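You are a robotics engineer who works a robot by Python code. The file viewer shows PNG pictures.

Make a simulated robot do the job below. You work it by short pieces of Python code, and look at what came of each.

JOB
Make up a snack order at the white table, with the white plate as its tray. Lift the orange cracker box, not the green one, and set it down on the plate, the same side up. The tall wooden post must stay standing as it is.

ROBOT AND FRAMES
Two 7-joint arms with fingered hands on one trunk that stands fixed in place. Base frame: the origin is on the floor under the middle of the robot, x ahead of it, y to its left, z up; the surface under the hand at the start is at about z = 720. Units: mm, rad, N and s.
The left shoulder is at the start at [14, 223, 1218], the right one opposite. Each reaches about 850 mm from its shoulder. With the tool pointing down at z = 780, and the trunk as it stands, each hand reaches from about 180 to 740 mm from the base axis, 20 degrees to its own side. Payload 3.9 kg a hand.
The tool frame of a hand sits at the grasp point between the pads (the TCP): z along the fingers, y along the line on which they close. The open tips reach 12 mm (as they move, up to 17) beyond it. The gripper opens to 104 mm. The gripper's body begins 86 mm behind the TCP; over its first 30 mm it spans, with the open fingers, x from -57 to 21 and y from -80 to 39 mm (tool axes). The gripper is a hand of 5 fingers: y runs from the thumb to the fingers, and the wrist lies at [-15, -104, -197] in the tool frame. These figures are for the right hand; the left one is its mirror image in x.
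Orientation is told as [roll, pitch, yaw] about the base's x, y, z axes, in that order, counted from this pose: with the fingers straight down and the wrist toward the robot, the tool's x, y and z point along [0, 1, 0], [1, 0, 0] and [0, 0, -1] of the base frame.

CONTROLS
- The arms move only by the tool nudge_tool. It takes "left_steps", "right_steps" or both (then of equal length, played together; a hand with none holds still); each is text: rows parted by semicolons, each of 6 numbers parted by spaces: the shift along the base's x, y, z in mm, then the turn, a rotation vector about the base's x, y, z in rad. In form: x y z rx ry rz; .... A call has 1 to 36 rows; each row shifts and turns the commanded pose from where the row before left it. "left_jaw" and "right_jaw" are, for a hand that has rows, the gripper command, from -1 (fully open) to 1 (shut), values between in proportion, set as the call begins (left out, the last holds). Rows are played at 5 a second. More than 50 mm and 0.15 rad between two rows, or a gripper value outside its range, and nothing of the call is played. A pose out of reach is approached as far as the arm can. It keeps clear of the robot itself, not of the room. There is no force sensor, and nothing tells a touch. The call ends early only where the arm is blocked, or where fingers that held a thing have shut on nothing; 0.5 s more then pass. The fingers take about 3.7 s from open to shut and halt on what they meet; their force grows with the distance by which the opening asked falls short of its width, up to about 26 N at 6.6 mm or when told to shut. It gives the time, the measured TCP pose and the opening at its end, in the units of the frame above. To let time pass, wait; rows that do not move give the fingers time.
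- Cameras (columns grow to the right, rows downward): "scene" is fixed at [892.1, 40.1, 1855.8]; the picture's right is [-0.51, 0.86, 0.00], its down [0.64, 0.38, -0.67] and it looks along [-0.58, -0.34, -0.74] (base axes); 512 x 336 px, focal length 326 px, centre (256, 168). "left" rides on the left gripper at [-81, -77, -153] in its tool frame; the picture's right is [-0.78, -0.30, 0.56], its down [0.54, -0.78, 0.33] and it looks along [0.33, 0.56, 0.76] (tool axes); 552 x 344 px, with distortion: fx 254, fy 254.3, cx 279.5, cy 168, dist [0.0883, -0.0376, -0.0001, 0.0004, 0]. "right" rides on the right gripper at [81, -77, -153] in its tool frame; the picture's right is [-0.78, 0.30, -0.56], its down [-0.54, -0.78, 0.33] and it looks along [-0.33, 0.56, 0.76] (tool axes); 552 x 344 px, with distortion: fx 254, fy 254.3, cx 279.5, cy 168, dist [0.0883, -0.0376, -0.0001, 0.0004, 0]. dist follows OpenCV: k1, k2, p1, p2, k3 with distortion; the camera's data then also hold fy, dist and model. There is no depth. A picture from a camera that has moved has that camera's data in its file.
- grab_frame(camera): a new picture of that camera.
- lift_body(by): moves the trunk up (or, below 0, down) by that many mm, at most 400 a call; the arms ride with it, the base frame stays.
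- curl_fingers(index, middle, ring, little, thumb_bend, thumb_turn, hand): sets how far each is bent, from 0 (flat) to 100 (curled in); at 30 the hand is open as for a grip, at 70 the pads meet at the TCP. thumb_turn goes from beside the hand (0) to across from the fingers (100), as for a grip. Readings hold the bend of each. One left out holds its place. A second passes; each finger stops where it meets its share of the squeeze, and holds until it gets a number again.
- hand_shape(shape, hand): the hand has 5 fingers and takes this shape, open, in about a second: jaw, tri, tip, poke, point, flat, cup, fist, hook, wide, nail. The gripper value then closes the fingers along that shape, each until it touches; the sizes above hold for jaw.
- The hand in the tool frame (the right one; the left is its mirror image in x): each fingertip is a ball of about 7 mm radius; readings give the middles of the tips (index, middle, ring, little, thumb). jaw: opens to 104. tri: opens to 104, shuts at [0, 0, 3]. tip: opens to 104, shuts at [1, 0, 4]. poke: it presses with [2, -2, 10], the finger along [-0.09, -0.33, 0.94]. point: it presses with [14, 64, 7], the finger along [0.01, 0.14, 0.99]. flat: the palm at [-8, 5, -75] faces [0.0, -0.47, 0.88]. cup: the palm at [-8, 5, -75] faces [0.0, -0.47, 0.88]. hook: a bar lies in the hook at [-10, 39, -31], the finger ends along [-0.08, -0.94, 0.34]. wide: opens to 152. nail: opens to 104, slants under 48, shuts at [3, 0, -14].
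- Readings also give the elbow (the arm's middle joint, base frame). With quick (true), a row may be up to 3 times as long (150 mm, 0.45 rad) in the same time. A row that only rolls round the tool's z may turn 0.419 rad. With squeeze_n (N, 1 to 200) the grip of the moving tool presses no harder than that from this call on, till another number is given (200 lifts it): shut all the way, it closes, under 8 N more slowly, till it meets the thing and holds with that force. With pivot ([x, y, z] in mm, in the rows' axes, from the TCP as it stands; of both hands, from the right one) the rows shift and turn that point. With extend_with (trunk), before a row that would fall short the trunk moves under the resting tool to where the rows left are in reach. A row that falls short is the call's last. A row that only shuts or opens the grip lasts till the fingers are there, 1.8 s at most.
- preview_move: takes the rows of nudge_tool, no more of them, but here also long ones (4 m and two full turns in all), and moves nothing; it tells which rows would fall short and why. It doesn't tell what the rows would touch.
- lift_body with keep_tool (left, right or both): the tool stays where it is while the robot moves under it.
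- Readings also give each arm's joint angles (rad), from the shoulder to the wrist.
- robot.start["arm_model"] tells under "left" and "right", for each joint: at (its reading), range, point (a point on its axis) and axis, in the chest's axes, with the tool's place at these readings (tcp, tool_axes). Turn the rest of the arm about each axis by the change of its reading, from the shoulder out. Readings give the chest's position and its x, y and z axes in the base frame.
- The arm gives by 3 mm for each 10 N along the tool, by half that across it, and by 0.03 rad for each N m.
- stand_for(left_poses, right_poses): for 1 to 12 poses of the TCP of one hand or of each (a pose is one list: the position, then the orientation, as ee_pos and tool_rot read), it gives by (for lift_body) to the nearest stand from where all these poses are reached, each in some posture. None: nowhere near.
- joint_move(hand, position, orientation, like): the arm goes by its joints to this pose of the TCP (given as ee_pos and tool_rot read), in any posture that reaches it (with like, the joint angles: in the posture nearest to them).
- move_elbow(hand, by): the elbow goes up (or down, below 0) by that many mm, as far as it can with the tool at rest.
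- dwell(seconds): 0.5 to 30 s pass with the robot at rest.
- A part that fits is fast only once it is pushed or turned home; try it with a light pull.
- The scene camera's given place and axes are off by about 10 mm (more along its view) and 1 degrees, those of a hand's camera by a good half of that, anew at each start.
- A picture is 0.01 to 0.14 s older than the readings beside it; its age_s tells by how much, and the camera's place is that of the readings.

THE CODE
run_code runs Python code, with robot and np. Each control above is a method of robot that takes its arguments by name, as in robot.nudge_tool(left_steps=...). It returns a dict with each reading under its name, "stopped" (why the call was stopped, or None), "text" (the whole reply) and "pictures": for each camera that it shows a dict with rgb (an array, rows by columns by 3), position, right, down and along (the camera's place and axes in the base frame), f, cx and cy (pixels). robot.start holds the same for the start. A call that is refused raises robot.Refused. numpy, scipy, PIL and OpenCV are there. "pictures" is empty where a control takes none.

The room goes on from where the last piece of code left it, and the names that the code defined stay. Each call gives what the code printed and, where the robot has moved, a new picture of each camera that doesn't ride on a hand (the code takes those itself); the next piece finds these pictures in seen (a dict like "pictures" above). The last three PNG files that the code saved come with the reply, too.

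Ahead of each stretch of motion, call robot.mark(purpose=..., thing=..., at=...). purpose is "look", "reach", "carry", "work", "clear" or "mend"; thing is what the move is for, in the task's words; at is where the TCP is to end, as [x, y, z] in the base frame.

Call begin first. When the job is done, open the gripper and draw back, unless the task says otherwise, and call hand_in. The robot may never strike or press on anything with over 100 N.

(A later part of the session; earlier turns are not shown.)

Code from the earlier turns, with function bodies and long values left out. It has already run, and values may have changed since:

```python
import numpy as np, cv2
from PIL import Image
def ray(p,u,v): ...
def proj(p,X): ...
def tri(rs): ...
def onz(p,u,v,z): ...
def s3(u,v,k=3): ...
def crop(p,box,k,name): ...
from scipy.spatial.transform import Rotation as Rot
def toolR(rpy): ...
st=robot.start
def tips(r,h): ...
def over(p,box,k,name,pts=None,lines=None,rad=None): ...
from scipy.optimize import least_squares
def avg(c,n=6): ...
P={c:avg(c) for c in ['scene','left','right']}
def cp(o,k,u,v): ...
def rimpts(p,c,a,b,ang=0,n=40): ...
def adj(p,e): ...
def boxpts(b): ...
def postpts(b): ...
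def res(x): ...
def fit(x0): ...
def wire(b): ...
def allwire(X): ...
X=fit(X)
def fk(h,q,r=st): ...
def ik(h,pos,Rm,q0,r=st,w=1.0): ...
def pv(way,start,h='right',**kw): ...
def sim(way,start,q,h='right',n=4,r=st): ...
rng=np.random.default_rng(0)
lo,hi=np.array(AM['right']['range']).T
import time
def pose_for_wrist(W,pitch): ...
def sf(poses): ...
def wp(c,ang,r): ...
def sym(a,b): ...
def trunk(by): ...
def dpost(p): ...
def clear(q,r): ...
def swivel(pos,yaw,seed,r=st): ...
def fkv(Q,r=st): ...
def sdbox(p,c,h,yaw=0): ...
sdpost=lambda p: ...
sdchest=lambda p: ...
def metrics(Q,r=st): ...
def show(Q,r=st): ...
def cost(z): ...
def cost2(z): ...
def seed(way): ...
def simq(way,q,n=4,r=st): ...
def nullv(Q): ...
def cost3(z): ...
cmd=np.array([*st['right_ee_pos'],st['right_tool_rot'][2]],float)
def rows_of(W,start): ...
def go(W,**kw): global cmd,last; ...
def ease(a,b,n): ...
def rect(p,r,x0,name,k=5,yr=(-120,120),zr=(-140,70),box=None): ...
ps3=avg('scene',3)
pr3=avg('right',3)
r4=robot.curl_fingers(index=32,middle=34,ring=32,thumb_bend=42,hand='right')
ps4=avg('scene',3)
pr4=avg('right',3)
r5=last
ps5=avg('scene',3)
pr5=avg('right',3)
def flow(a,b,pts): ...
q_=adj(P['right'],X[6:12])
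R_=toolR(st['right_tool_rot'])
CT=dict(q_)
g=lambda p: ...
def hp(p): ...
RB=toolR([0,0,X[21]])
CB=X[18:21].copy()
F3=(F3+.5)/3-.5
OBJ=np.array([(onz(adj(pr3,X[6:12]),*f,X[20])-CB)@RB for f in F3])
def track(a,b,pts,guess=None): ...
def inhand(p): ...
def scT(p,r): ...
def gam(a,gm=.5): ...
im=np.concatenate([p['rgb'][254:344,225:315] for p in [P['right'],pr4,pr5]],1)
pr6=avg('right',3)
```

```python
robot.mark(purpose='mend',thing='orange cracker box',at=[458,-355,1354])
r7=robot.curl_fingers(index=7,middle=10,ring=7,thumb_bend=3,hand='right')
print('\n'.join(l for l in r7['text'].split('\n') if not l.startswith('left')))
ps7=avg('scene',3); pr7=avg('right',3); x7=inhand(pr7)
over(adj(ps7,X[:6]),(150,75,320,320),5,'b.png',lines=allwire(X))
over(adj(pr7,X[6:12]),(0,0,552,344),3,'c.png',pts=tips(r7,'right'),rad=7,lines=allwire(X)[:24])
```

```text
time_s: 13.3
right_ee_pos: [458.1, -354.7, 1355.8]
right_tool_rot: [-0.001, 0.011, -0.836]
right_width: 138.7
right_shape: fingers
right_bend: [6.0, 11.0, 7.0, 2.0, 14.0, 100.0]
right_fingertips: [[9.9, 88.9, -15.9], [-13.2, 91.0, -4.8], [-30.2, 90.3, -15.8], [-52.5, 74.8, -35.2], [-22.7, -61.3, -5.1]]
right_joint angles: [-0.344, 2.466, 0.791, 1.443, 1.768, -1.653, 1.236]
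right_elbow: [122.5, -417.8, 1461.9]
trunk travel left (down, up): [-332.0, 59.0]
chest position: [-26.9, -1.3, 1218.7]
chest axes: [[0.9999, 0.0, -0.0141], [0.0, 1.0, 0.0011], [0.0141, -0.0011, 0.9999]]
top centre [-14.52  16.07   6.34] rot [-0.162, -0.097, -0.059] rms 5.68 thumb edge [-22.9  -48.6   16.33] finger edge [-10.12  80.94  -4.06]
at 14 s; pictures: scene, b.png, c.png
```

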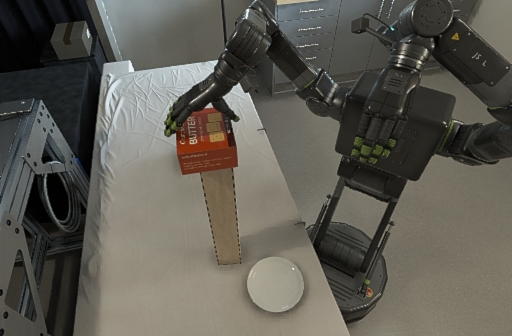

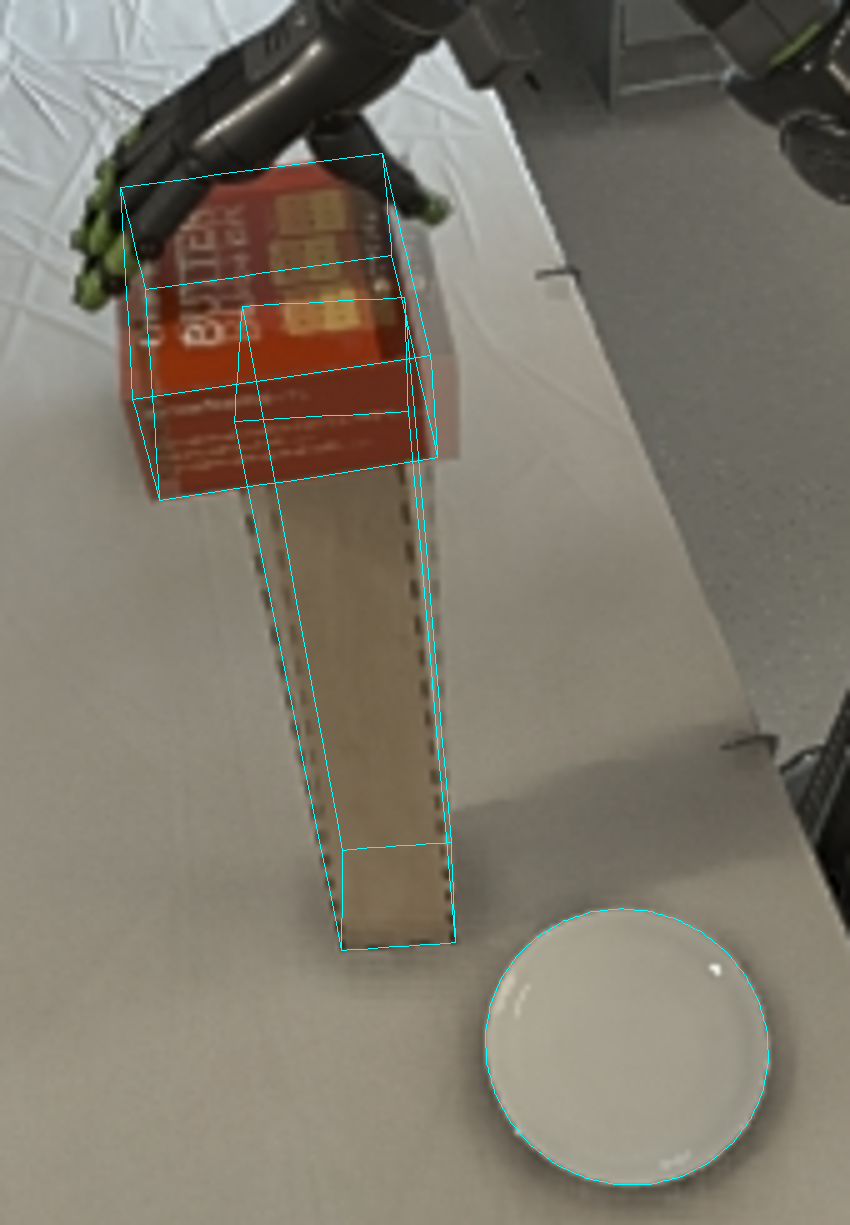

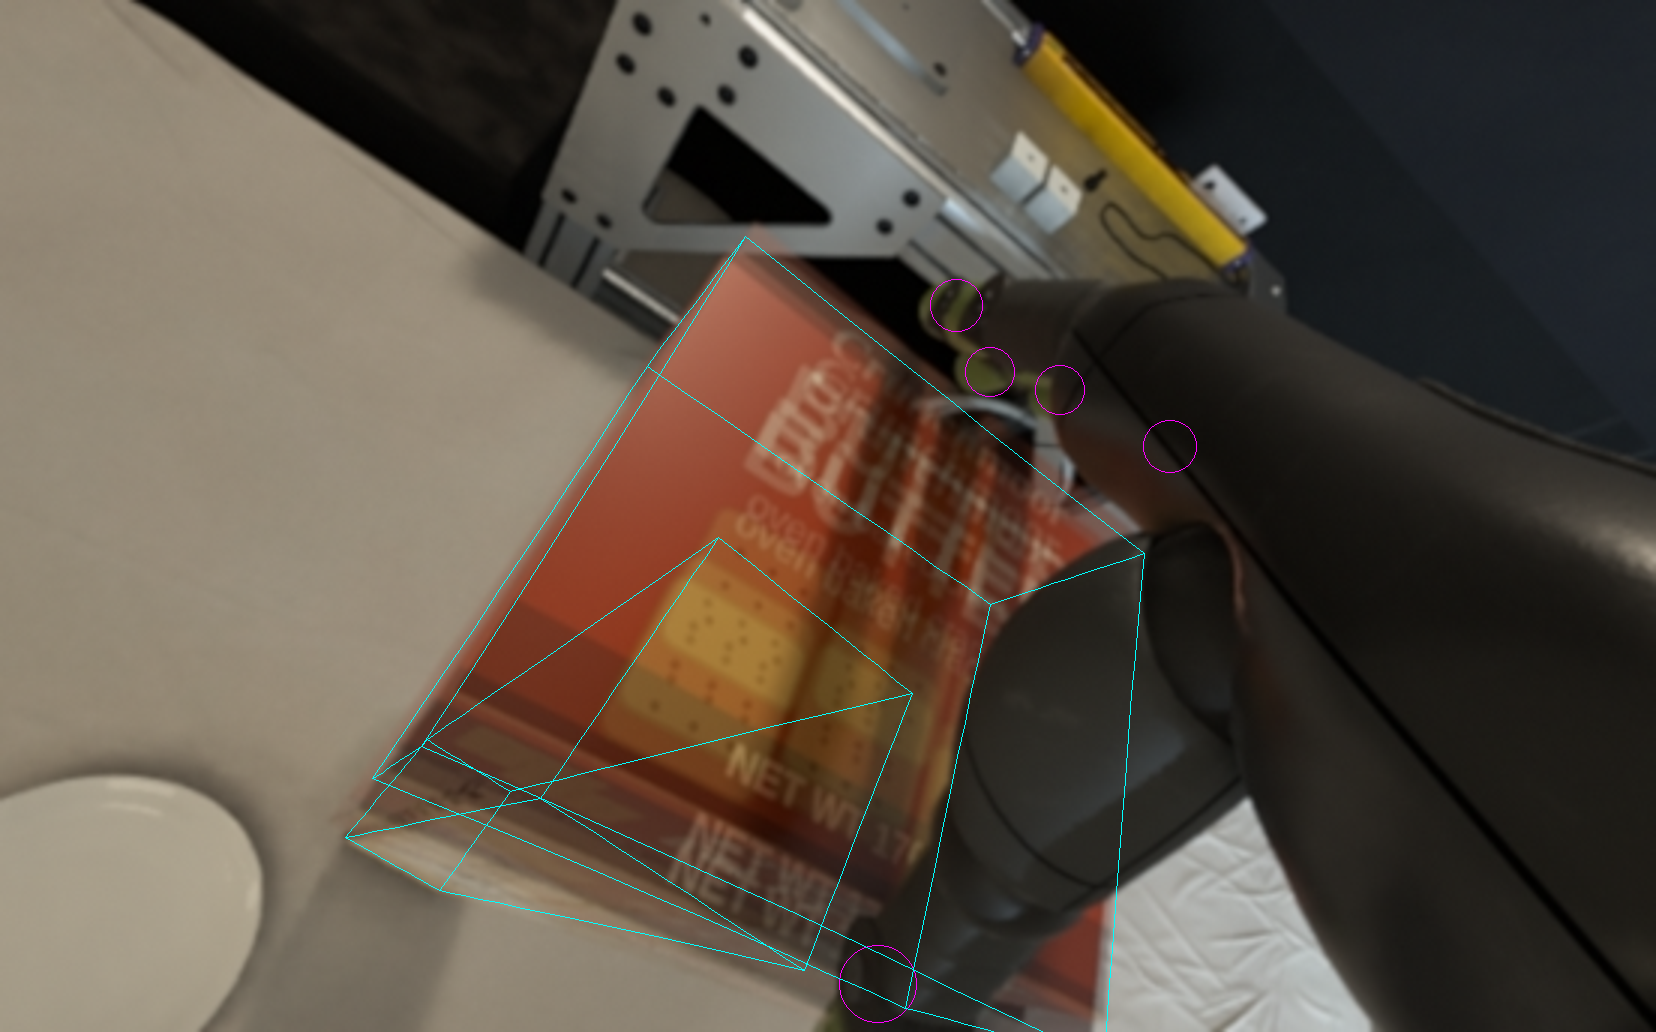

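```python
r8=robot.dwell(seconds=1.5)
print('\n'.join(l for l in r8['text'].split('\n') if not l.startswith('left')))
a=robot.grab_frame(camera='right')['pictures']['right']; b=robot.grab_frame(camera='right')['pictures']['right']
inhand(a);inhand(b)
ps8=avg('scene',3); pr8=avg('right',3); x8=inhand(pr8)
over(adj(ps8,X[:6]),(150,75,320,320),5,'b.png',lines=allwire(X))
over(adj(pr8,X[6:12]),(0,0,552,344),3,'c.png',pts=tips(r8,'right'),rad=7,lines=allwire(X)[:24])
```

```text
time_s: 17.4
right_ee_pos: [457.9, -354.5, 1353.1]
right_tool_rot: [0.001, 0.005, -0.833]
right_width: 149.7
right_shape: fingers
right_bend: [5.0, 10.0, 7.0, 2.0, 8.0, 100.0]
right_fingertips: [[9.9, 90.1, -17.1], [-11.0, 91.9, -7.2], [-31.4, 89.1, -16.1], [-52.5, 74.8, -35.2], [-22.2, -72.1, -8.3]]
right_joint angles: [-0.34, 2.463, 0.789, 1.459, 1.761, -1.646, 1.244]
right_elbow: [122.3, -419.5, 1461.7]
trunk travel left (down, up): [-332.0, 59.0]
chest position: [-26.7, -1.6, 1218.8]
chest axes: [[0.9999, 0.0, -0.0143], [0.0, 1.0, 0.0014], [0.0143, -0.0014, 0.9999]]
top centre [-11.71   9.12  -2.27] rot [-0.0, -0.001, 0.007] rms 0.06 thumb edge [-15.26 -56.76  -2.25] finger edge [-12.16  74.97  -2.29]
top centre [-11.79   9.85  -2.26] rot [0.0, 0.001, 0.007] rms 0.04 thumb edge [-15.35 -56.02  -2.26] finger edge [-12.22  75.7   -2.26]
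top centre [-11.66   8.5   -2.28] rot [-0.002, -0.001, 0.007] rms 0.06 thumb edge [-15.18 -57.37  -2.17] finger edge [-12.13  74.35  -2.39]
at 18 s; pictures: scene, b.png, c.png
```

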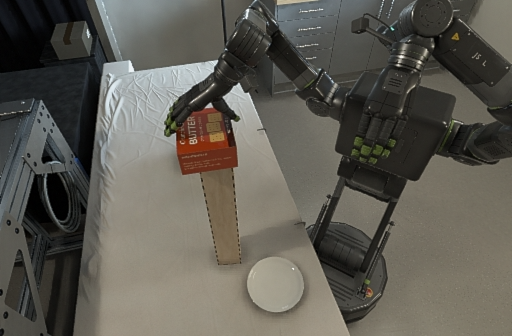

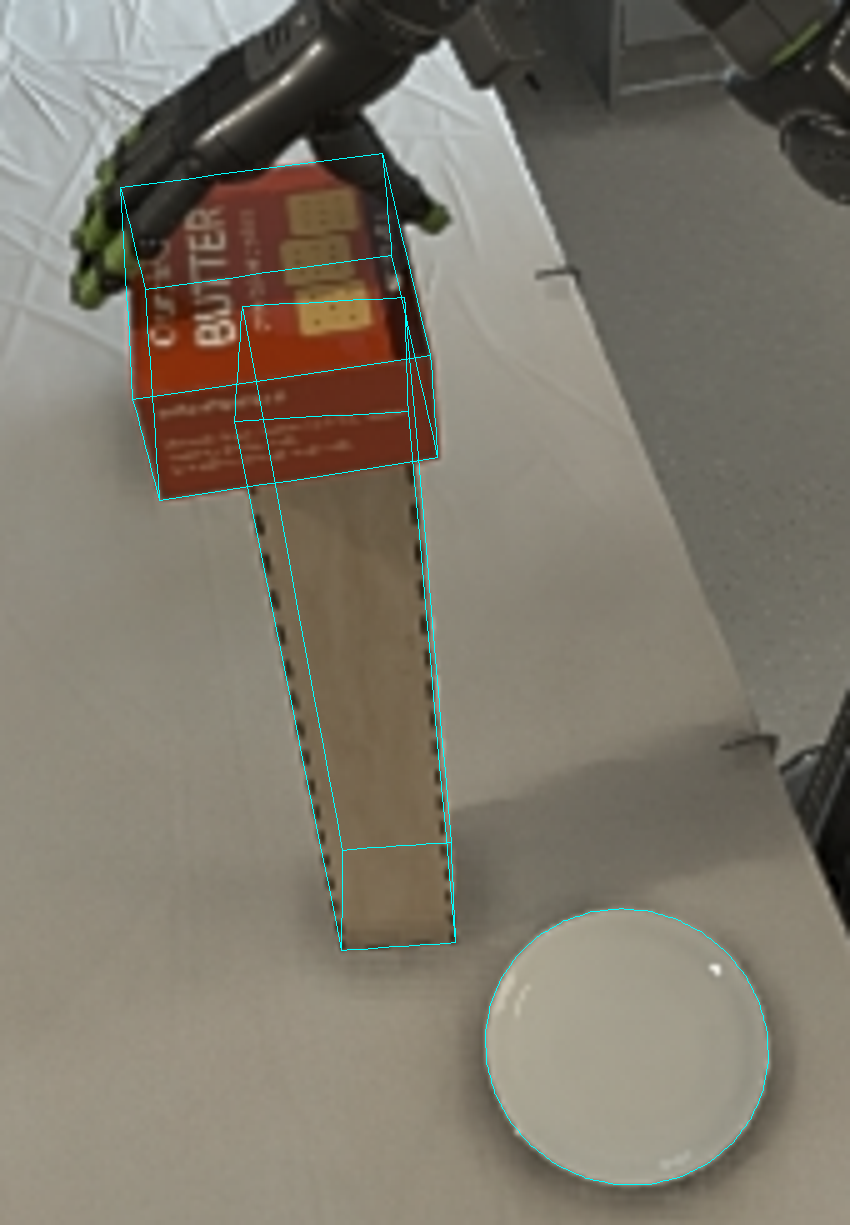

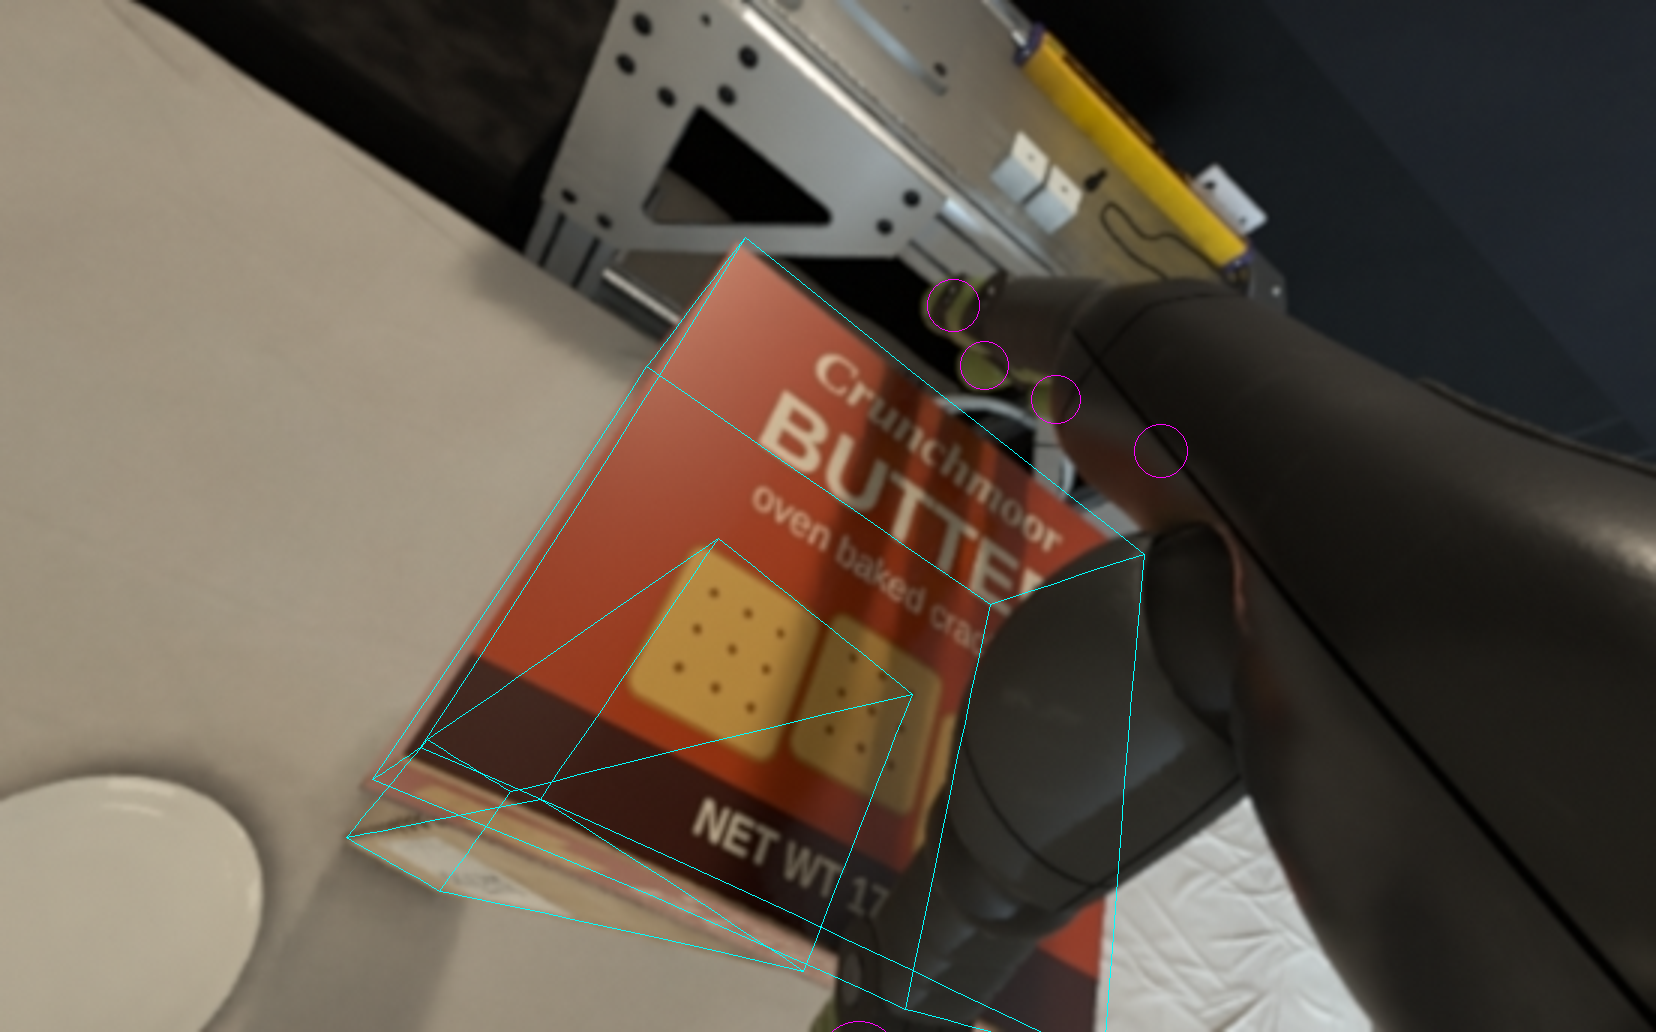

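```python
def sideR(psi,b):
    z=np.array([np.cos(psi)*np.cos(b),np.sin(psi)*np.cos(b),-np.sin(b)]); y=np.array([-np.cos(psi)*np.sin(b),-np.sin(psi)*np.sin(b),-np.cos(b)])
    return np.stack([np.cross(y,z),y,z],1)
PSI=X[21]+np.pi/2; U=np.array([np.cos(X[21]),np.sin(X[21]),0]); V=np.array([-U[1],U[0],0])
G=X[18:21]+8*U-71*V+[0,0,-33.7]
def allik(pos,Rm,n=40):
    S=[]
    for i in range(n):
        q,e=ik('right',np.array(pos,float),Rm,rng.uniform(lo,hi),w=.05)
        if e<.5 and not any(np.abs(q-s).max()<.35 for s in S): S.append(q)
    for q in sorted(S,key=lambda q:(q[5]>0,q[1]>1.57,q[0])): print('  ',q,'elb',fk('right',q)[2][3].round(),'clear',round(clear(q,st)))
print(G); allik(G,sideR(PSI,.05))
for psi in [.4,0,-.5]:
    for b in [.2,.95]:
        T=np.array([458.6,-150.5,797 if b<.5 else 775])-(66 if b<.5 else 55)*np.array([np.cos(psi),np.sin(psi),0]); print(psi,b); allik(T,sideR(psi,b),14)
```

```text
[ 408.26 -423.57 1321.94]
   [ 1.    1.11  0.22  1.66  1.71 -2.    2.87] elb [ 143. -517. 1156.] clear 203
   [ 2.39  1.56 -1.65  1.66  2.11 -1.52  2.7 ] elb [  30. -550. 1234.] clear 203
   [ 2.42 -0.01  1.68  1.66 -1.71 -2.    0.98] elb [ 235. -239. 1460.] clear 203
   [-0.03  1.58  0.77  1.66  2.12 -1.52  2.7 ] elb [  28. -550. 1236.] clear 203
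   [ 0.18  2.56 -0.55  1.66 -2.85 -1.1   1.68] elb [ -15. -413. 1484.] clear 203
   [ 0.43  2.15 -0.28  1.66  2.78 -1.12  2.22] elb [ -40. -501. 1384.] clear 203
   [ 1.    1.11  0.21  1.66 -1.43  2.   -0.27] elb [ 143. -517. 1156.] clear 203
   [ 1.27  1.55 -0.51  1.66 -1.05  1.54 -0.43] elb [  34. -550. 1230.] clear 203
   [ 2.42 -0.01  1.68  1.66  1.43  2.   -2.17] elb [ 234. -239. 1460.] clear 203
   [ 2.59  1.56 -1.85  1.66 -1.03  1.52 -0.44] elb [  30. -550. 1234.] clear 203
   [ 2.96  0.21  2.22  1.66  0.92  1.42 -1.93] elb [  87. -306. 1527.] clear 203
   [-0.79  1.58  1.53  1.66 -1.03  1.52 -0.44] elb [  30. -550. 1234.] clear 203
   [-0.29  1.58  1.03  1.66 -1.03  1.52 -0.44] elb [  29. -550. 1235.] clear 203
   [ 0.39  2.22 -0.32  1.66 -0.26  1.09 -1.01] elb [ -41. -488. 1404.] clear 203
   [ 0.49  1.62  0.21  1.66 -0.99  1.49 -0.46] elb [  22. -550. 1244.] clear 203
0.4 0.2
   [-0.29 -0.12  0.11  2.07  0.31 -1.14  2.54] elb [ -64. -185.  901.] clear 173
   [-0.28  0.27 -0.16  2.07  0.31 -1.01  2.99] elb [ -59. -306.  909.] clear 173
   [ 0.7   1.   -1.59  2.07 -0.03 -0.82 -1.85] elb [ 136. -487. 1066.] clear 173
   [ 1.25  0.87 -2.28  2.07 -0.18 -0.86 -1.34] elb [ 220. -462. 1132.] clear 145
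   [-0.26 -0.28  0.22  2.07 -2.85  1.2  -0.79] elb [ -53. -135.  909.] clear 173
0.4 0.95
   [ 0.2  -0.39  0.19  1.78 -0.45 -1.89  2.47] elb [  89. -101.  923.] clear 149
   [ 1.06  0.72 -1.6   1.78  1.11 -1.31 -2.41] elb [ 237. -424. 1087.] clear 79
   [ 0.2  -0.39  0.19  1.78  2.69  1.9  -0.67] elb [  89. -101.  923.] clear 149
   [ 0.25  0.2  -0.36  1.78 -2.85  1.95  0.02] elb [ 107. -282.  909.] clear 149
   [ 1.27  0.69 -1.88  1.78 -1.93  1.16  0.8 ] elb [ 262. -417. 1130.] clear 66
0 0.2
   [-0.36 -0.36 -0.06  2.06 -0.26 -0.95  2.99] elb [ -81. -105.  926.] clear 244
   [ 1.44  0.34 -2.56  2.06  0.15 -1.31 -0.69] elb [ 320. -321. 1156.] clear 65
   [-0.23  0.17 -0.43  2.06  2.85  1.12  0.52] elb [ -48. -271.  899.] clear 244
0 0.95
   [ 0.18 -0.39  0.08  1.76 -0.42 -1.9   2.99] elb [  82. -100.  922.] clear 180
   [ 1.13  0.63 -1.7   1.76  1.14 -1.28 -1.92] elb [ 260. -399. 1094.] clear 76
   [ 0.17 -0.32  0.02  1.76  2.8   1.93 -0.08] elb [  82. -119.  915.] clear 180
   [ 0.75  0.59 -1.19  1.76 -2.24  1.57  1.04] elb [ 208. -388. 1012.] clear 112
   [ 1.01  0.63 -1.54  1.76 -2.07  1.37  1.17] elb [ 245. -400. 1069.] clear 86
   [ 1.44  0.54 -2.12  1.76 -1.82  1.    1.33] elb [ 299. -375. 1166.] clear 59
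-0.5 0.2
   [ 1.2   0.24 -2.12  1.81  0.48 -1.63 -0.7 ] elb [ 308. -283. 1086.] clear 96
   [-0.22 -0.39 -0.33  1.81  2.21  1.14  0.78] elb [-38. -92. 922.] clear 305
   [ 0.07  0.08 -0.78  1.81  2.55  1.56  1.22] elb [  46. -236.  892.] clear 305
   [ 0.99  0.33 -1.87  1.81 -2.85  1.73  2.22] elb [ 271. -310. 1035.] clear 114
-0.5 0.95
   [ 0.31  0.01 -0.41  1.65  0.16 -1.94 -2.19] elb [ 127. -218.  910.] clear 208
   [ 0.72  0.44 -1.11  1.65  0.84 -1.63 -1.63] elb [ 217. -345.  992.] clear 124
   [ 0.36  0.1  -0.51  1.65 -2.85  1.91  1.06] elb [ 140. -246.  916.] clear 203
   [ 1.06  0.51 -1.57  1.65 -2.04  1.36  1.69] elb [ 269. -364. 1068.] clear 85
   [ 1.44  0.41 -2.11  1.65 -1.75  0.99  1.83] elb [ 316. -337. 1164.] clear 61
at 18 s; pictures: none, as the robot has not moved
```

```python
HS=np.array([[6,59,3,8],[-11,59,4,8],[-28,60,0,8],[-43,57,-19,8],[0,-60,2,9],[0,-53,-18,12],[8,52,-32,10],[-11,64,-39,11],[-28,63,-42,11],[-47,52,-48,10],
 [5,22,-78,18],[-40,15,-82,18],[-10,-38,-62,20],[-15,-25,-105,38],[-15,-70,-153,40],[81,-77,-153,25]],float)
sdbx=lambda p:sdbox(p,X[18:21]-[0,0,33.7],[66,76,33.7],X[21])
sdleft=lambda p:sdbox(p,[355,-35,1560],[90,90,152])
BETA=.04
BXS=(np.array([X[18:21]+a*U+b*V+[0,0,c] for a in np.linspace(-66,66,4) for b in np.linspace(-76,76,4) for c in (0,-67.4)])-G)@sideR(PSI,BETA)
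def met2(Q,held):
    T,Rm,J=fkv(Q); H=T[:,None]+np.einsum('nij,kj->nki',Rm,HS[:,:3])
    arm=np.concatenate([J[:,1,None]+(J[:,3]-J[:,1])[:,None]*np.linspace(0,1,6)[:,None],J[:,3,None]+(J[:,5]-J[:,3])[:,None]*np.linspace(0,1,8)[:,None]],1)
    M=dict(T=T,R=Rm,J=J,hp=(sdpost(H)-HS[:,3]).min(1),ap=sdpost(arm).min(1)-55,ac=np.minimum(sdchest(arm[:,4:]).min(1)-55,(sdchest(H)-HS[:,3]).min(1)),
      lh=np.minimum(sdleft(J[:,5])-55,(sdleft(H)-HS[:,3]).min(1)),psi=np.arctan2(Rm[:,1,2],Rm[:,0,2]),beta=np.arcsin(np.clip(-Rm[:,2,2],-1,1)))
    if held:
        B=T[:,None]+np.einsum('nij,kj->nki',Rm,BXS); M['b']=sdpost(B).min(1); M['lh']=np.minimum(M['lh'],sdleft(B).min(1))
    else: M['b']=(sdbx(H)-HS[:,3]).min(1)
    return M
def show2(Q,held):
    M=met2(Q,held)
    for i in range(len(Q)): print(M['T'][i].round(),'psi %.2f b %.2f'%(M['psi'][i],M['beta'][i]),Q[i].round(2),'elb',M['J'][i,3].round(),{k:int(M[k][i]) for k in ['b','hp','ap','ac','lh']})
def interp(poses,n):
    out=[]
    for (p,A),(q,B) in zip(poses[:-1],poses[1:]):
        w=Rot.from_matrix(B@A.T).as_rotvec()
        out+=[(p+(q-p)*s,Rot.from_rotvec(w*s).as_matrix()@A) for s in np.linspace(0,1,n+1)[1:]]
    return out
def simp(poses,q,n=3,w=1):
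    Q=[q];E=0
    for i,(p,A) in enumerate(interp(poses,n)):
        q,e=ik('right',p,A,q,w=w);E=max(E,e)
        if i%n==n-1:Q.append(q)
    return np.array(Q),E
def rowsP(poses):
    return np.array([np.r_[q-p,Rot.from_matrix(B@A.T).as_rotvec()] for (p,A),(q,B) in zip(poses[:-1],poses[1:])])
fmt=lambda D:'; '.join("%.2f %.2f %.2f %.4f %.4f %.4f"%tuple(d) for d in D)
pvP=lambda poses:robot.preview_move(right_steps=fmt(rowsP(poses)))['text'].split('\n')[0]
CMD=(cmd[:3].copy(),toolR([0,0,cmd[3]])); qn=np.array(r8['right_joint angles'])
up=(CMD[0]+[0,0,25],CMD[1]); PRE=(G-50*V,sideR(PSI,BETA)); qu=ik('right',*up,qn)[0]
hh=lambda v,m_:np.maximum(m_-v,0)
def costA(z):
    Q=np.r_[qu[None],z.reshape(-1,7)]; M=met2(Q,False); dR=Rot.from_matrix(M['R'][1:]@M['R'][:-1].transpose(0,2,1)).as_rotvec()
    return np.r_[np.diff(M['T'],axis=0).ravel()/30,np.diff(M['T'],2,axis=0).ravel()/15,dR.ravel()*9,np.diff(Q,axis=0).ravel()*2,(M['T'][-1]-PRE[0]),200*Rot.from_matrix(M['R'][-1]@PRE[1].T).as_rotvec(),
      hh(M['b'][1:],28)*.5,hh(M['hp'],40)*.3,hh(M['lh'],50)*.3,hh(Q-lo,.08).ravel()*30,hh(hi-Q,.08).ravel()*30,(nullv((Q[1:]+Q[:-1])/2)*np.diff(Q,axis=0)).sum(1)*30]
pp=interp([up,PRE],14); pp=[(p+np.sin(np.pi*(i+1)/14)*(np.array([0,0,55])-45*V),A) for i,(p,A) in enumerate(pp)]
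Qi,E=simp([up]+pp,qu,1); print(E)
s=least_squares(costA,Qi[1:].ravel(),max_nfev=80); QA=np.r_[qu[None],s.x.reshape(-1,7)]; print(s.cost); show2(QA,False)
M=met2(QA,False); PA=list(zip(M['T'],M['R']))
GR=(G,sideR(PSI,BETA)); LF=(G+[0,0,25],GR[1])
print(pvP([CMD]+PA+[GR,LF]))
Qg,E=simp([PRE,GR,LF],QA[-1]); show2(Qg,True)
```

```text
0.002107514028921554
15.593399348955437
[ 457. -356. 1378.] psi 0.54 b 1.57 [-0.34  2.5   0.8   1.37  1.77 -1.68  1.18] elb [ 119. -408. 1467.] {'b': 10, 'hp': 78, 'ap': 210, 'ac': 184, 'lh': 96}
[ 445. -368. 1398.] psi 1.00 b 1.49 [-0.3   2.48  0.8   1.33  1.8  -1.72  1.24] elb [ 108. -413. 1468.] {'b': 27, 'hp': 97, 'ap': 227, 'ac': 188, 'lh': 119}
[ 433. -379. 1409.] psi 1.16 b 1.37 [-0.27  2.45  0.8   1.28  1.85 -1.76  1.3 ] elb [ 100. -422. 1464.] {'b': 33, 'hp': 103, 'ap': 239, 'ac': 193, 'lh': 150}
[ 421. -390. 1415.] psi 1.17 b 1.26 [-0.25  2.4   0.8   1.25  1.89 -1.8   1.37] elb [  91. -432. 1458.] {'b': 33, 'hp': 103, 'ap': 248, 'ac': 200, 'lh': 181}
[ 410. -401. 1417.] psi 1.16 b 1.14 [-0.22  2.36  0.79  1.23  1.93 -1.83  1.46] elb [  82. -444. 1450.] {'b': 29, 'hp': 102, 'ap': 256, 'ac': 207, 'lh': 208}
[ 400. -411. 1416.] psi 1.13 b 1.03 [-0.19  2.3   0.79  1.23  1.97 -1.85  1.56] elb [  73. -457. 1440.] {'b': 29, 'hp': 100, 'ap': 262, 'ac': 214, 'lh': 224}
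[ 391. -420. 1413.] psi 1.10 b 0.92 [-0.16  2.24  0.78  1.24  2.01 -1.86  1.67] elb [  64. -471. 1427.] {'b': 27, 'hp': 97, 'ap': 267, 'ac': 222, 'lh': 234}
[ 385. -428. 1405.] psi 1.07 b 0.80 [-0.13  2.17  0.77  1.27  2.04 -1.86  1.78] elb [  55. -485. 1411.] {'b': 27, 'hp': 92, 'ap': 270, 'ac': 231, 'lh': 245}
[ 381. -433. 1395.] psi 1.04 b 0.68 [-0.1   2.09  0.76  1.3   2.08 -1.84  1.9 ] elb [  47. -500. 1391.] {'b': 31, 'hp': 84, 'ap': 270, 'ac': 241, 'lh': 254}
[ 378. -438. 1384.] psi 1.01 b 0.57 [-0.06  2.01  0.75  1.35  2.11 -1.82  2.03] elb [  39. -514. 1367.] {'b': 35, 'hp': 76, 'ap': 268, 'ac': 250, 'lh': 264}
[ 376. -442. 1372.] psi 0.97 b 0.45 [-0.03  1.91  0.74  1.4   2.12 -1.79  2.16] elb [  33. -527. 1341.] {'b': 38, 'hp': 69, 'ap': 264, 'ac': 260, 'lh': 275}
[ 374. -446. 1360.] psi 0.92 b 0.34 [ 0.02  1.81  0.73  1.45  2.13 -1.77  2.29] elb [  28. -537. 1310.] {'b': 39, 'hp': 64, 'ap': 259, 'ac': 269, 'lh': 285}
[ 373. -450. 1347.] psi 0.86 b 0.24 [ 0.06  1.7   0.73  1.51  2.11 -1.75  2.42] elb [  25. -546. 1275.] {'b': 39, 'hp': 62, 'ap': 254, 'ac': 276, 'lh': 297}
[ 372. -453. 1335.] psi 0.80 b 0.14 [ 0.1   1.58  0.75  1.57  2.08 -1.73  2.56] elb [  26. -550. 1238.] {'b': 39, 'hp': 60, 'ap': 248, 'ac': 279, 'lh': 308}
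[ 371. -457. 1322.] psi 0.73 b 0.04 [ 0.12  1.46  0.79  1.63  2.04 -1.72  2.69] elb [  29. -550. 1198.] {'b': 39, 'hp': 59, 'ap': 244, 'ac': 279, 'lh': 321}
every row is in reach
[ 371. -457. 1322.] psi 0.73 b 0.04 [ 0.12  1.46  0.79  1.63  2.04 -1.72  2.69] elb [  29. -550. 1198.] {'b': 0, 'hp': 59, 'ap': 244, 'ac': 279, 'lh': 186}
[ 408. -424. 1322.] psi 0.73 b 0.04 [ 0.05  1.58  0.69  1.66  2.12 -1.51  2.7 ] elb [  28. -550. 1233.] {'b': 0, 'hp': 9, 'ap': 202, 'ac': 279, 'lh': 156}
[ 408. -424. 1347.] psi 0.73 b 0.04 [ 0.04  1.66  0.69  1.6   2.18 -1.51  2.69] elb [  27. -548. 1259.] {'b': 24, 'hp': 9, 'ap': 217, 'ac': 277, 'lh': 149}
at 18 s; pictures: scene
```

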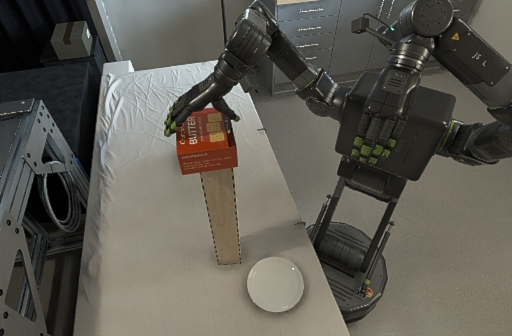

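```python
PC=np.array([458.6,-150.5]); NB=16
def costB(z,q0,wn=20):
    Q=np.r_[q0[None],z.reshape(-1,7)]; M=met2(Q,True); T=M['T']; psi=M['psi']; n=len(Q)
    d=np.array([np.cos(psi[-2]),np.sin(psi[-2])])
    bt=np.r_[np.full(n-2,BETA),.22,.62]; bw=np.r_[np.full(5,100),np.full(n-7,25),200,200]
    bm=np.interp(np.arange(n),[0,4,6],[24,30,55]); hm=np.interp(np.arange(n),[0,2,6],[0,25,50])
    return np.r_[np.diff(T[:-1],axis=0).ravel()/30,np.diff(T[:-1],2,axis=0).ravel()/20,np.diff(psi)*9,np.diff(Q,axis=0).ravel()*3,M['R'][:,2,0]*150,(M['beta']-bt)*bw,(psi[-1]-psi[-2])*100,
      T[-2]-np.r_[PC-61*d,800],T[-1]-np.r_[PC-55*d,795],
      hh(M['b'],bm)*.3,hh(M['hp'],hm)*.3,hh(M['ap'],60)*.3,hh(M['ac'],45)*.3,hh(M['lh'],50)*.3,hh(T[:-2,2],830)*.3,hh(Q-lo,.1).ravel()*30,hh(hi-Q,.1).ravel()*30,(nullv((Q[1:]+Q[:-1])/2)*np.diff(Q,axis=0)).sum(1)*wn]
qe1=ik('right',np.r_[PC-61*np.array([np.cos(.5),np.sin(.5)]),800],sideR(.5,.22),np.array([-.28,.1,0,2.07,.31,-1.05,2.7]))[0]
qe2=ik('right',np.r_[PC-55*np.array([np.cos(.5),np.sin(.5)]),795],sideR(.5,.62),qe1)[0]
RB_=[]
for qm in [np.array([.6,.7,-.2,2.3,1.4,-1.8,2.9]),np.array([-.5,1.0,1.0,2.4,1.3,-1.6,2.6])]:
    t=time.time()
    Qi=np.r_[np.linspace(Qg[-1],qm,9)[1:],np.linspace(qm,qe1,9)[1:],qe2[None]]
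    s=least_squares(costB,Qi.ravel(),args=(Qg[-1],),max_nfev=110); Q=np.r_[Qg[-1][None],s.x.reshape(-1,7)]; print(s.cost,time.time()-t); show2(Q,True)
    M=met2(Q,True); PB=list(zip(M['T'],M['R'])); RB_.append((Q,PB))
    print(pvP([CMD]+PA[::2]+[GR]+PB))
```

```text
234.4573325360895 4.232795476913452
[ 408. -424. 1347.] psi 0.73 b 0.04 [ 0.04  1.66  0.69  1.6   2.18 -1.51  2.69] elb [  27. -548. 1259.] {'b': 24, 'hp': 9, 'ap': 217, 'ac': 277, 'lh': 149}
[ 383. -471. 1344.] psi 0.57 b 0.04 [ 0.19  1.51  0.75  1.64  1.96 -1.67  2.84] elb [  29. -551. 1214.] {'b': 21, 'hp': 56, 'ap': 253, 'ac': 279, 'lh': 208}
[ 356. -456. 1290.] psi 0.53 b 0.04 [ 0.21  1.24  0.87  1.89  1.79 -1.82  2.96] elb [  44. -538. 1131.] {'b': -17, 'hp': 70, 'ap': 239, 'ac': 269, 'lh': 210}
[ 330. -321. 1233.] psi 0.94 b 0.04 [ 0.2   1.11  0.73  2.15  1.99 -1.74  2.89] elb [  52. -522. 1090.] {'b': 10, 'hp': 41, 'ap': 164, 'ac': 228, 'lh': 144}
[ 344. -258. 1169.] psi 0.96 b 0.04 [ 0.11  1.    0.56  2.33  1.81 -1.57  2.91] elb [  46. -505. 1054.] {'b': 37, 'hp': 60, 'ap': 113, 'ac': 197, 'lh': 205}
[ 347. -224. 1112.] psi 0.96 b 0.05 [ 0.    0.92  0.44  2.43  1.62 -1.46  2.9 ] elb [  29. -489. 1027.] {'b': 62, 'hp': 42, 'ap': 101, 'ac': 178, 'lh': 245}
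[ 335. -182. 1064.] psi 0.92 b 0.02 [-0.14  0.83  0.3   2.54  1.37 -1.32  2.92] elb [  -2. -467. 1000.] {'b': 103, 'hp': 45, 'ap': 119, 'ac': 145, 'lh': 262}
[ 340. -117. 1031.] psi 1.09 b 0.07 [ 0.1   0.8  -0.11  2.49  1.24 -1.33  2.92] elb [  53. -455.  990.] {'b': 161, 'hp': 47, 'ap': 102, 'ac': 125, 'lh': 245}
[ 353.  -73. 1008.] psi 1.14 b 0.08 [ 0.21  0.68 -0.32  2.41  1.11 -1.34  2.9 ] elb [  82. -424.  968.] {'b': 200, 'hp': 70, 'ap': 105, 'ac': 115, 'lh': 248}
[374. -52. 982.] psi 1.20 b 0.06 [ 0.24  0.61 -0.4   2.27  1.09 -1.29  2.78] elb [  92. -405.  957.] {'b': 221, 'hp': 71, 'ap': 97, 'ac': 121, 'lh': 270}
[394. -45. 954.] psi 1.21 b 0.05 [ 0.24  0.57 -0.43  2.16  1.08 -1.24  2.68] elb [  94. -393.  949.] {'b': 227, 'hp': 66, 'ap': 87, 'ac': 132, 'lh': 297}
[407. -48. 926.] psi 1.18 b 0.05 [ 0.21  0.55 -0.44  2.08  1.06 -1.18  2.61] elb [  86. -386.  943.] {'b': 223, 'hp': 60, 'ap': 83, 'ac': 139, 'lh': 325}
[412. -58. 897.] psi 1.12 b 0.05 [ 0.14  0.53 -0.42  2.04  1.   -1.11  2.59] elb [  67. -381.  936.] {'b': 211, 'hp': 52, 'ap': 83, 'ac': 142, 'lh': 353}
[410. -74. 871.] psi 1.00 b 0.05 [ 0.03  0.5  -0.38  2.03  0.89 -1.03  2.62] elb [  35. -374.  928.] {'b': 189, 'hp': 49, 'ap': 91, 'ac': 139, 'lh': 380}
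[ 407. -100.  848.] psi 0.84 b 0.03 [-0.12  0.44 -0.29  2.05  0.76 -0.94  2.66] elb [  -8. -357.  920.] {'b': 156, 'hp': 49, 'ap': 105, 'ac': 132, 'lh': 408}
[ 405. -136.  829.] psi 0.62 b 0.03 [-0.25  0.33 -0.18  2.06  0.58 -0.87  2.73] elb [ -51. -325.  913.] {'b': 113, 'hp': 50, 'ap': 123, 'ac': 103, 'lh': 428}
[ 403. -174.  800.] psi 0.40 b 0.22 [-0.26  0.18 -0.11  2.07  0.31 -1.09  2.9 ] elb [ -55. -279.  902.] {'b': 74, 'hp': 55, 'ap': 128, 'ac': 73, 'lh': 419}
[ 408. -172.  795.] psi 0.40 b 0.62 [ 0.01  0.11 -0.17  2.01  0.17 -1.68  2.97] elb [  30. -256.  892.] {'b': 76, 'hp': 40, 'ap': 108, 'ac': 59, 'lh': 364}
right hand would fall short: row 16, 17 (row 16: joint 4 at its end (1 is at the shoulder); short by 22.0 mm and 0.017 rad; another posture of the arm reaches the last pose; with extend_with the robot looks for a place from which the rows are in reach)
137.7887655774137 6.214139461517334
[ 408. -424. 1347.] psi 0.73 b 0.04 [ 0.04  1.66  0.69  1.6   2.18 -1.51  2.69] elb [  27. -548. 1259.] {'b': 24, 'hp': 9, 'ap': 217, 'ac': 277, 'lh': 149}
[ 380. -394. 1357.] psi 0.82 b 0.04 [ 0.    1.63  0.82  1.67  2.22 -1.57  2.73] elb [  27. -549. 1252.] {'b': 34, 'hp': 17, 'ap': 227, 'ac': 278, 'lh': 112}
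[ 353. -366. 1362.] psi 0.88 b 0.04 [-0.04  1.6   0.93  1.76  2.26 -1.61  2.79] elb [  26. -550. 1244.] {'b': 39, 'hp': 24, 'ap': 233, 'ac': 274, 'lh': 81}
[ 328. -338. 1349.] psi 0.94 b 0.04 [-0.1   1.54  1.04  1.88  2.28 -1.62  2.83] elb [  24. -551. 1225.] {'b': 26, 'hp': 37, 'ap': 227, 'ac': 240, 'lh': 56}
[ 301. -321. 1295.] psi 0.99 b 0.04 [-0.19  1.36  1.13  2.07  2.25 -1.63  2.85] elb [  11. -547. 1167.] {'b': 29, 'hp': 68, 'ap': 206, 'ac': 210, 'lh': 86}
[ 265. -323. 1231.] psi 0.90 b 0.01 [-0.32  1.08  1.29  2.29  2.17 -1.68  2.89] elb [ -27. -520. 1085.] {'b': 46, 'hp': 102, 'ap': 224, 'ac': 187, 'lh': 144}
[ 220. -351. 1181.] psi 0.76 b 0.01 [-0.47  0.79  1.5   2.4   2.13 -1.78  2.82] elb [ -86. -470. 1026.] {'b': 53, 'hp': 145, 'ap': 281, 'ac': 186, 'lh': 201}
[ 189. -408. 1154.] psi 0.47 b 0.03 [-0.62  0.59  1.7   2.41  2.02 -1.79  2.78] elb [-143. -423. 1010.] {'b': 52, 'hp': 186, 'ap': 331, 'ac': 178, 'lh': 266}
[ 195. -453. 1135.] psi 0.24 b 0.05 [-0.74  0.53  1.68  2.41  1.85 -1.65  2.79] elb [-175. -405. 1020.] {'b': 59, 'hp': 198, 'ap': 331, 'ac': 163, 'lh': 327}
[ 209. -486. 1104.] psi 0.07 b 0.07 [-0.82  0.47  1.56  2.42  1.65 -1.46  2.84] elb [-197. -390. 1029.] {'b': 54, 'hp': 200, 'ap': 330, 'ac': 152, 'lh': 390}
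[ 213. -494. 1059.] psi -0.00 b 0.06 [-0.88  0.38  1.4   2.43  1.5  -1.28  2.81] elb [-217. -363. 1030.] {'b': 55, 'hp': 198, 'ap': 324, 'ac': 132, 'lh': 431}
[ 199. -470. 1014.] psi 0.05 b 0.05 [-0.95  0.24  1.26  2.43  1.5  -1.15  2.61] elb [-242. -319. 1035.] {'b': 53, 'hp': 199, 'ap': 331, 'ac': 103, 'lh': 448}
[ 194. -409.  976.] psi 0.28 b 0.05 [-1.02  0.18  1.1   2.43  1.58 -1.1   2.31] elb [-257. -300. 1048.] {'b': 52, 'hp': 181, 'ap': 331, 'ac': 93, 'lh': 435}
[ 224. -324.  942.] psi 0.63 b 0.06 [-0.98  0.36  0.82  2.42  1.51 -1.1   2.19] elb [-233. -351. 1042.] {'b': 52, 'hp': 143, 'ap': 271, 'ac': 125, 'lh': 439}
[ 283. -266.  904.] psi 0.59 b 0.06 [-0.76  0.37  0.45  2.42  1.09 -1.01  2.45] elb [-186. -350.  990.] {'b': 61, 'hp': 112, 'ap': 208, 'ac': 124, 'lh': 422}
[ 344. -219.  856.] psi 0.51 b 0.06 [-0.52  0.24  0.16  2.28  0.71 -1.    2.59] elb [-130. -304.  934.] {'b': 63, 'hp': 100, 'ap': 159, 'ac': 98, 'lh': 422}
[ 402. -173.  800.] psi 0.38 b 0.22 [-0.27  0.05 -0.03  2.08  0.27 -1.12  2.79] elb [ -60. -239.  899.] {'b': 76, 'hp': 60, 'ap': 132, 'ac': 44, 'lh': 418}
[ 407. -171.  795.] psi 0.38 b 0.62 [-0.    0.05 -0.13  2.01  0.12 -1.69  2.93] elb [  27. -236.  890.] {'b': 77, 'hp': 43, 'ap': 111, 'ac': 42, 'lh': 364}
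every row is in reach
at 18 s; pictures: scene
```

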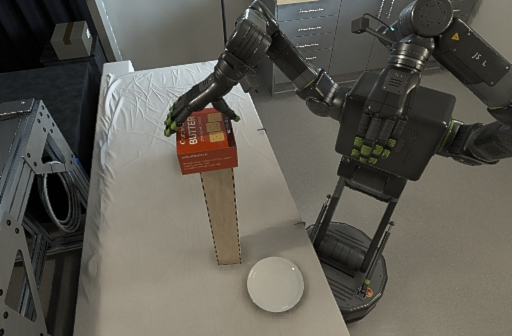

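```python
from scipy.interpolate import CubicSpline
def seedB(W,q,n=16):
    W=np.array(W,float); d=np.r_[0,np.cumsum(np.linalg.norm(np.diff(W[:,:3],axis=0),axis=1))]; cs=CubicSpline(d,W); Q=[]
    for w in cs(np.linspace(0,d[-1],n+1)[1:]):
        q,e=ik('right',w[:3],sideR(w[3],w[4]),q,w=3); Q.append(q)
    Q.append(ik('right',w[:3]+[5,2,-5],sideR(w[3],.62),q,w=3)[0]); return np.array(Q)
for W in [[[408,-424,1347,.73,.04],[370,-340,1358,.95,.04],[345,-255,1290,1.1,.04],[340,-200,1130,1.15,.04],[355,-160,980,1.05,.04],[385,-170,860,.65,.05],[403,-174,800,.4,.22]],
          [[408,-424,1347,.73,.04],[350,-360,1358,.95,.04],[300,-300,1280,1.15,.04],[280,-270,1130,1.2,.04],[300,-240,980,1.05,.04],[360,-200,860,.65,.05],[403,-174,800,.4,.22]]]:
    Qi=seedB(W,Qg[-1]); t=time.time()
    s=least_squares(costB,Qi.ravel(),args=(Qg[-1],6),max_nfev=400); Q=np.r_[Qg[-1][None],s.x.reshape(-1,7)]; print(s.cost,time.time()-t); show2(Q,True)
    M=met2(Q,True); PB=list(zip(M['T'],M['R'])); RB_.append((Q,PB))
    print(pvP([CMD]+PA[::2]+[GR]+PB))
```

```text
30.981524582669884 4.151637077331543
[ 408. -424. 1347.] psi 0.73 b 0.04 [ 0.04  1.66  0.69  1.6   2.18 -1.51  2.69] elb [  27. -548. 1259.] {'b': 24, 'hp': 9, 'ap': 217, 'ac': 277, 'lh': 149}
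[ 376. -391. 1354.] psi 0.81 b 0.04 [ 0.09  1.61  0.74  1.71  2.2  -1.57  2.75] elb [  26. -549. 1246.] {'b': 31, 'hp': 17, 'ap': 226, 'ac': 279, 'lh': 110}
[ 346. -360. 1356.] psi 0.88 b 0.04 [ 0.13  1.57  0.79  1.8   2.25 -1.61  2.82] elb [  25. -550. 1235.] {'b': 33, 'hp': 25, 'ap': 232, 'ac': 265, 'lh': 76}
[ 320. -330. 1349.] psi 0.95 b 0.04 [ 0.15  1.53  0.82  1.91  2.29 -1.63  2.87] elb [  27. -551. 1220.] {'b': 27, 'hp': 47, 'ap': 228, 'ac': 229, 'lh': 49}
[ 304. -304. 1320.] psi 1.01 b 0.04 [ 0.14  1.43  0.83  2.04  2.28 -1.62  2.9 ] elb [  30. -549. 1190.] {'b': 29, 'hp': 72, 'ap': 208, 'ac': 201, 'lh': 56}
[ 302. -283. 1281.] psi 1.05 b 0.04 [ 0.11  1.33  0.81  2.16  2.23 -1.6   2.9 ] elb [  33. -544. 1156.] {'b': 42, 'hp': 82, 'ap': 179, 'ac': 185, 'lh': 93}
[ 305. -266. 1237.] psi 1.05 b 0.04 [ 0.06  1.22  0.78  2.27  2.12 -1.56  2.9 ] elb [  32. -535. 1120.] {'b': 54, 'hp': 86, 'ap': 152, 'ac': 177, 'lh': 137}
[ 315. -255. 1191.] psi 1.02 b 0.04 [-0.01  1.11  0.72  2.35  1.98 -1.53  2.89] elb [  25. -522. 1084.] {'b': 57, 'hp': 78, 'ap': 133, 'ac': 175, 'lh': 182}
[ 327. -246. 1145.] psi 0.99 b 0.04 [-0.08  1.    0.64  2.4   1.82 -1.48  2.85] elb [  13. -506. 1052.] {'b': 56, 'hp': 68, 'ap': 122, 'ac': 178, 'lh': 225}
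[ 339. -239. 1099.] psi 0.96 b 0.04 [-0.15  0.91  0.55  2.42  1.65 -1.43  2.79] elb [  -1. -487. 1025.] {'b': 55, 'hp': 58, 'ap': 112, 'ac': 182, 'lh': 263}
[ 350. -232. 1054.] psi 0.91 b 0.04 [-0.21  0.81  0.44  2.42  1.47 -1.36  2.75] elb [ -18. -467. 1001.] {'b': 54, 'hp': 51, 'ap': 107, 'ac': 184, 'lh': 295}
[ 359. -224. 1010.] psi 0.83 b 0.04 [-0.26  0.71  0.34  2.42  1.27 -1.29  2.75] elb [ -36. -441.  978.] {'b': 54, 'hp': 49, 'ap': 107, 'ac': 174, 'lh': 316}
[ 367. -216.  967.] psi 0.73 b 0.04 [-0.31  0.59  0.23  2.4   1.05 -1.21  2.76] elb [ -53. -410.  957.] {'b': 56, 'hp': 49, 'ap': 111, 'ac': 150, 'lh': 337}
[ 376. -206.  926.] psi 0.64 b 0.04 [-0.33  0.47  0.12  2.34  0.85 -1.14  2.76] elb [ -66. -374.  938.] {'b': 59, 'hp': 50, 'ap': 115, 'ac': 132, 'lh': 361}
[ 385. -195.  885.] psi 0.55 b 0.04 [-0.35  0.34  0.04  2.27  0.66 -1.05  2.75] elb [ -77. -333.  922.] {'b': 64, 'hp': 54, 'ap': 123, 'ac': 121, 'lh': 388}
[ 394. -184.  843.] psi 0.45 b 0.05 [-0.35  0.21 -0.02  2.17  0.49 -0.96  2.76] elb [ -83. -290.  911.] {'b': 70, 'hp': 62, 'ap': 134, 'ac': 85, 'lh': 416}
[ 402. -172.  800.] psi 0.37 b 0.22 [-0.27  0.08 -0.07  2.08  0.25 -1.11  2.85] elb [ -60. -249.  899.] {'b': 77, 'hp': 63, 'ap': 135, 'ac': 50, 'lh': 418}
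[ 407. -170.  795.] psi 0.37 b 0.62 [-0.    0.05 -0.14  2.01  0.11 -1.69  2.95] elb [  27. -236.  890.] {'b': 78, 'hp': 45, 'ap': 113, 'ac': 43, 'lh': 363}
every row is in reach
31.408316502488223 3.164706230163574
[ 408. -424. 1347.] psi 0.73 b 0.04 [ 0.04  1.66  0.69  1.6   2.18 -1.51  2.69] elb [  27. -548. 1259.] {'b': 24, 'hp': 9, 'ap': 217, 'ac': 277, 'lh': 149}
[ 380. -395. 1355.] psi 0.79 b 0.04 [ 0.08  1.62  0.75  1.69  2.2  -1.57  2.75] elb [  26. -549. 1248.] {'b': 32, 'hp': 17, 'ap': 226, 'ac': 278, 'lh': 115}
[ 352. -368. 1358.] psi 0.85 b 0.04 [ 0.11  1.58  0.8   1.78  2.23 -1.61  2.82] elb [  25. -550. 1238.] {'b': 35, 'hp': 24, 'ap': 233, 'ac': 273, 'lh': 84}
[ 327. -341. 1350.] psi 0.92 b 0.04 [ 0.12  1.53  0.84  1.89  2.26 -1.64  2.87] elb [  26. -551. 1221.] {'b': 27, 'hp': 39, 'ap': 231, 'ac': 240, 'lh': 59}
[ 305. -318. 1320.] psi 0.98 b 0.04 [ 0.11  1.42  0.88  2.02  2.26 -1.66  2.9 ] elb [  29. -549. 1185.] {'b': 29, 'hp': 65, 'ap': 215, 'ac': 210, 'lh': 61}
[ 292. -297. 1279.] psi 1.03 b 0.04 [ 0.07  1.29  0.9   2.15  2.23 -1.66  2.91] elb [  30. -542. 1142.] {'b': 42, 'hp': 85, 'ap': 192, 'ac': 188, 'lh': 95}
[ 288. -281. 1233.] psi 1.04 b 0.04 [ 0.02  1.15  0.89  2.28  2.14 -1.66  2.9 ] elb [  26. -528. 1097.] {'b': 54, 'hp': 96, 'ap': 173, 'ac': 174, 'lh': 141}
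[ 293. -271. 1186.] psi 1.03 b 0.04 [-0.05  1.01  0.86  2.36  2.02 -1.65  2.86] elb [  16. -509. 1057.] {'b': 56, 'hp': 95, 'ap': 159, 'ac': 171, 'lh': 187}
[ 304. -264. 1140.] psi 1.01 b 0.04 [-0.12  0.89  0.78  2.4   1.86 -1.63  2.79] elb [   1. -487. 1024.] {'b': 56, 'hp': 90, 'ap': 148, 'ac': 172, 'lh': 234}
[ 317. -256. 1095.] psi 0.98 b 0.04 [-0.18  0.79  0.68  2.42  1.7  -1.58  2.7 ] elb [ -15. -465.  998.] {'b': 54, 'hp': 83, 'ap': 136, 'ac': 177, 'lh': 274}
[ 329. -246. 1050.] psi 0.94 b 0.04 [-0.24  0.7   0.57  2.42  1.53 -1.51  2.64] elb [ -32. -441.  977.] {'b': 54, 'hp': 73, 'ap': 126, 'ac': 181, 'lh': 311}
[ 342. -236. 1008.] psi 0.86 b 0.04 [-0.29  0.6   0.45  2.41  1.33 -1.42  2.62] elb [ -49. -415.  959.] {'b': 54, 'hp': 66, 'ap': 121, 'ac': 180, 'lh': 329}
[ 355. -225.  967.] psi 0.77 b 0.04 [-0.32  0.5   0.33  2.39  1.12 -1.32  2.62] elb [ -63. -385.  943.] {'b': 56, 'hp': 60, 'ap': 117, 'ac': 157, 'lh': 347}
[ 368. -213.  926.] psi 0.68 b 0.04 [-0.34  0.39  0.21  2.34  0.92 -1.22  2.62] elb [ -74. -353.  929.] {'b': 58, 'hp': 55, 'ap': 118, 'ac': 136, 'lh': 368}
[ 380. -200.  885.] psi 0.57 b 0.04 [-0.35  0.28  0.11  2.27  0.72 -1.1   2.64] elb [ -82. -316.  918.] {'b': 62, 'hp': 55, 'ap': 122, 'ac': 107, 'lh': 391}
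[ 392. -186.  844.] psi 0.47 b 0.05 [-0.36  0.17  0.03  2.17  0.53 -0.99  2.68] elb [ -85. -277.  910.] {'b': 68, 'hp': 61, 'ap': 132, 'ac': 76, 'lh': 417}
[ 402. -173.  800.] psi 0.37 b 0.22 [-0.27  0.06 -0.05  2.08  0.26 -1.12  2.82] elb [ -61. -241.  899.] {'b': 76, 'hp': 62, 'ap': 134, 'ac': 44, 'lh': 418}
[ 407. -170.  795.] psi 0.37 b 0.62 [-0.    0.05 -0.14  2.01  0.11 -1.69  2.94] elb [  27. -236.  890.] {'b': 78, 'hp': 44, 'ap': 113, 'ac': 43, 'lh': 363}
every row is in reach
at 18 s; pictures: scene
```

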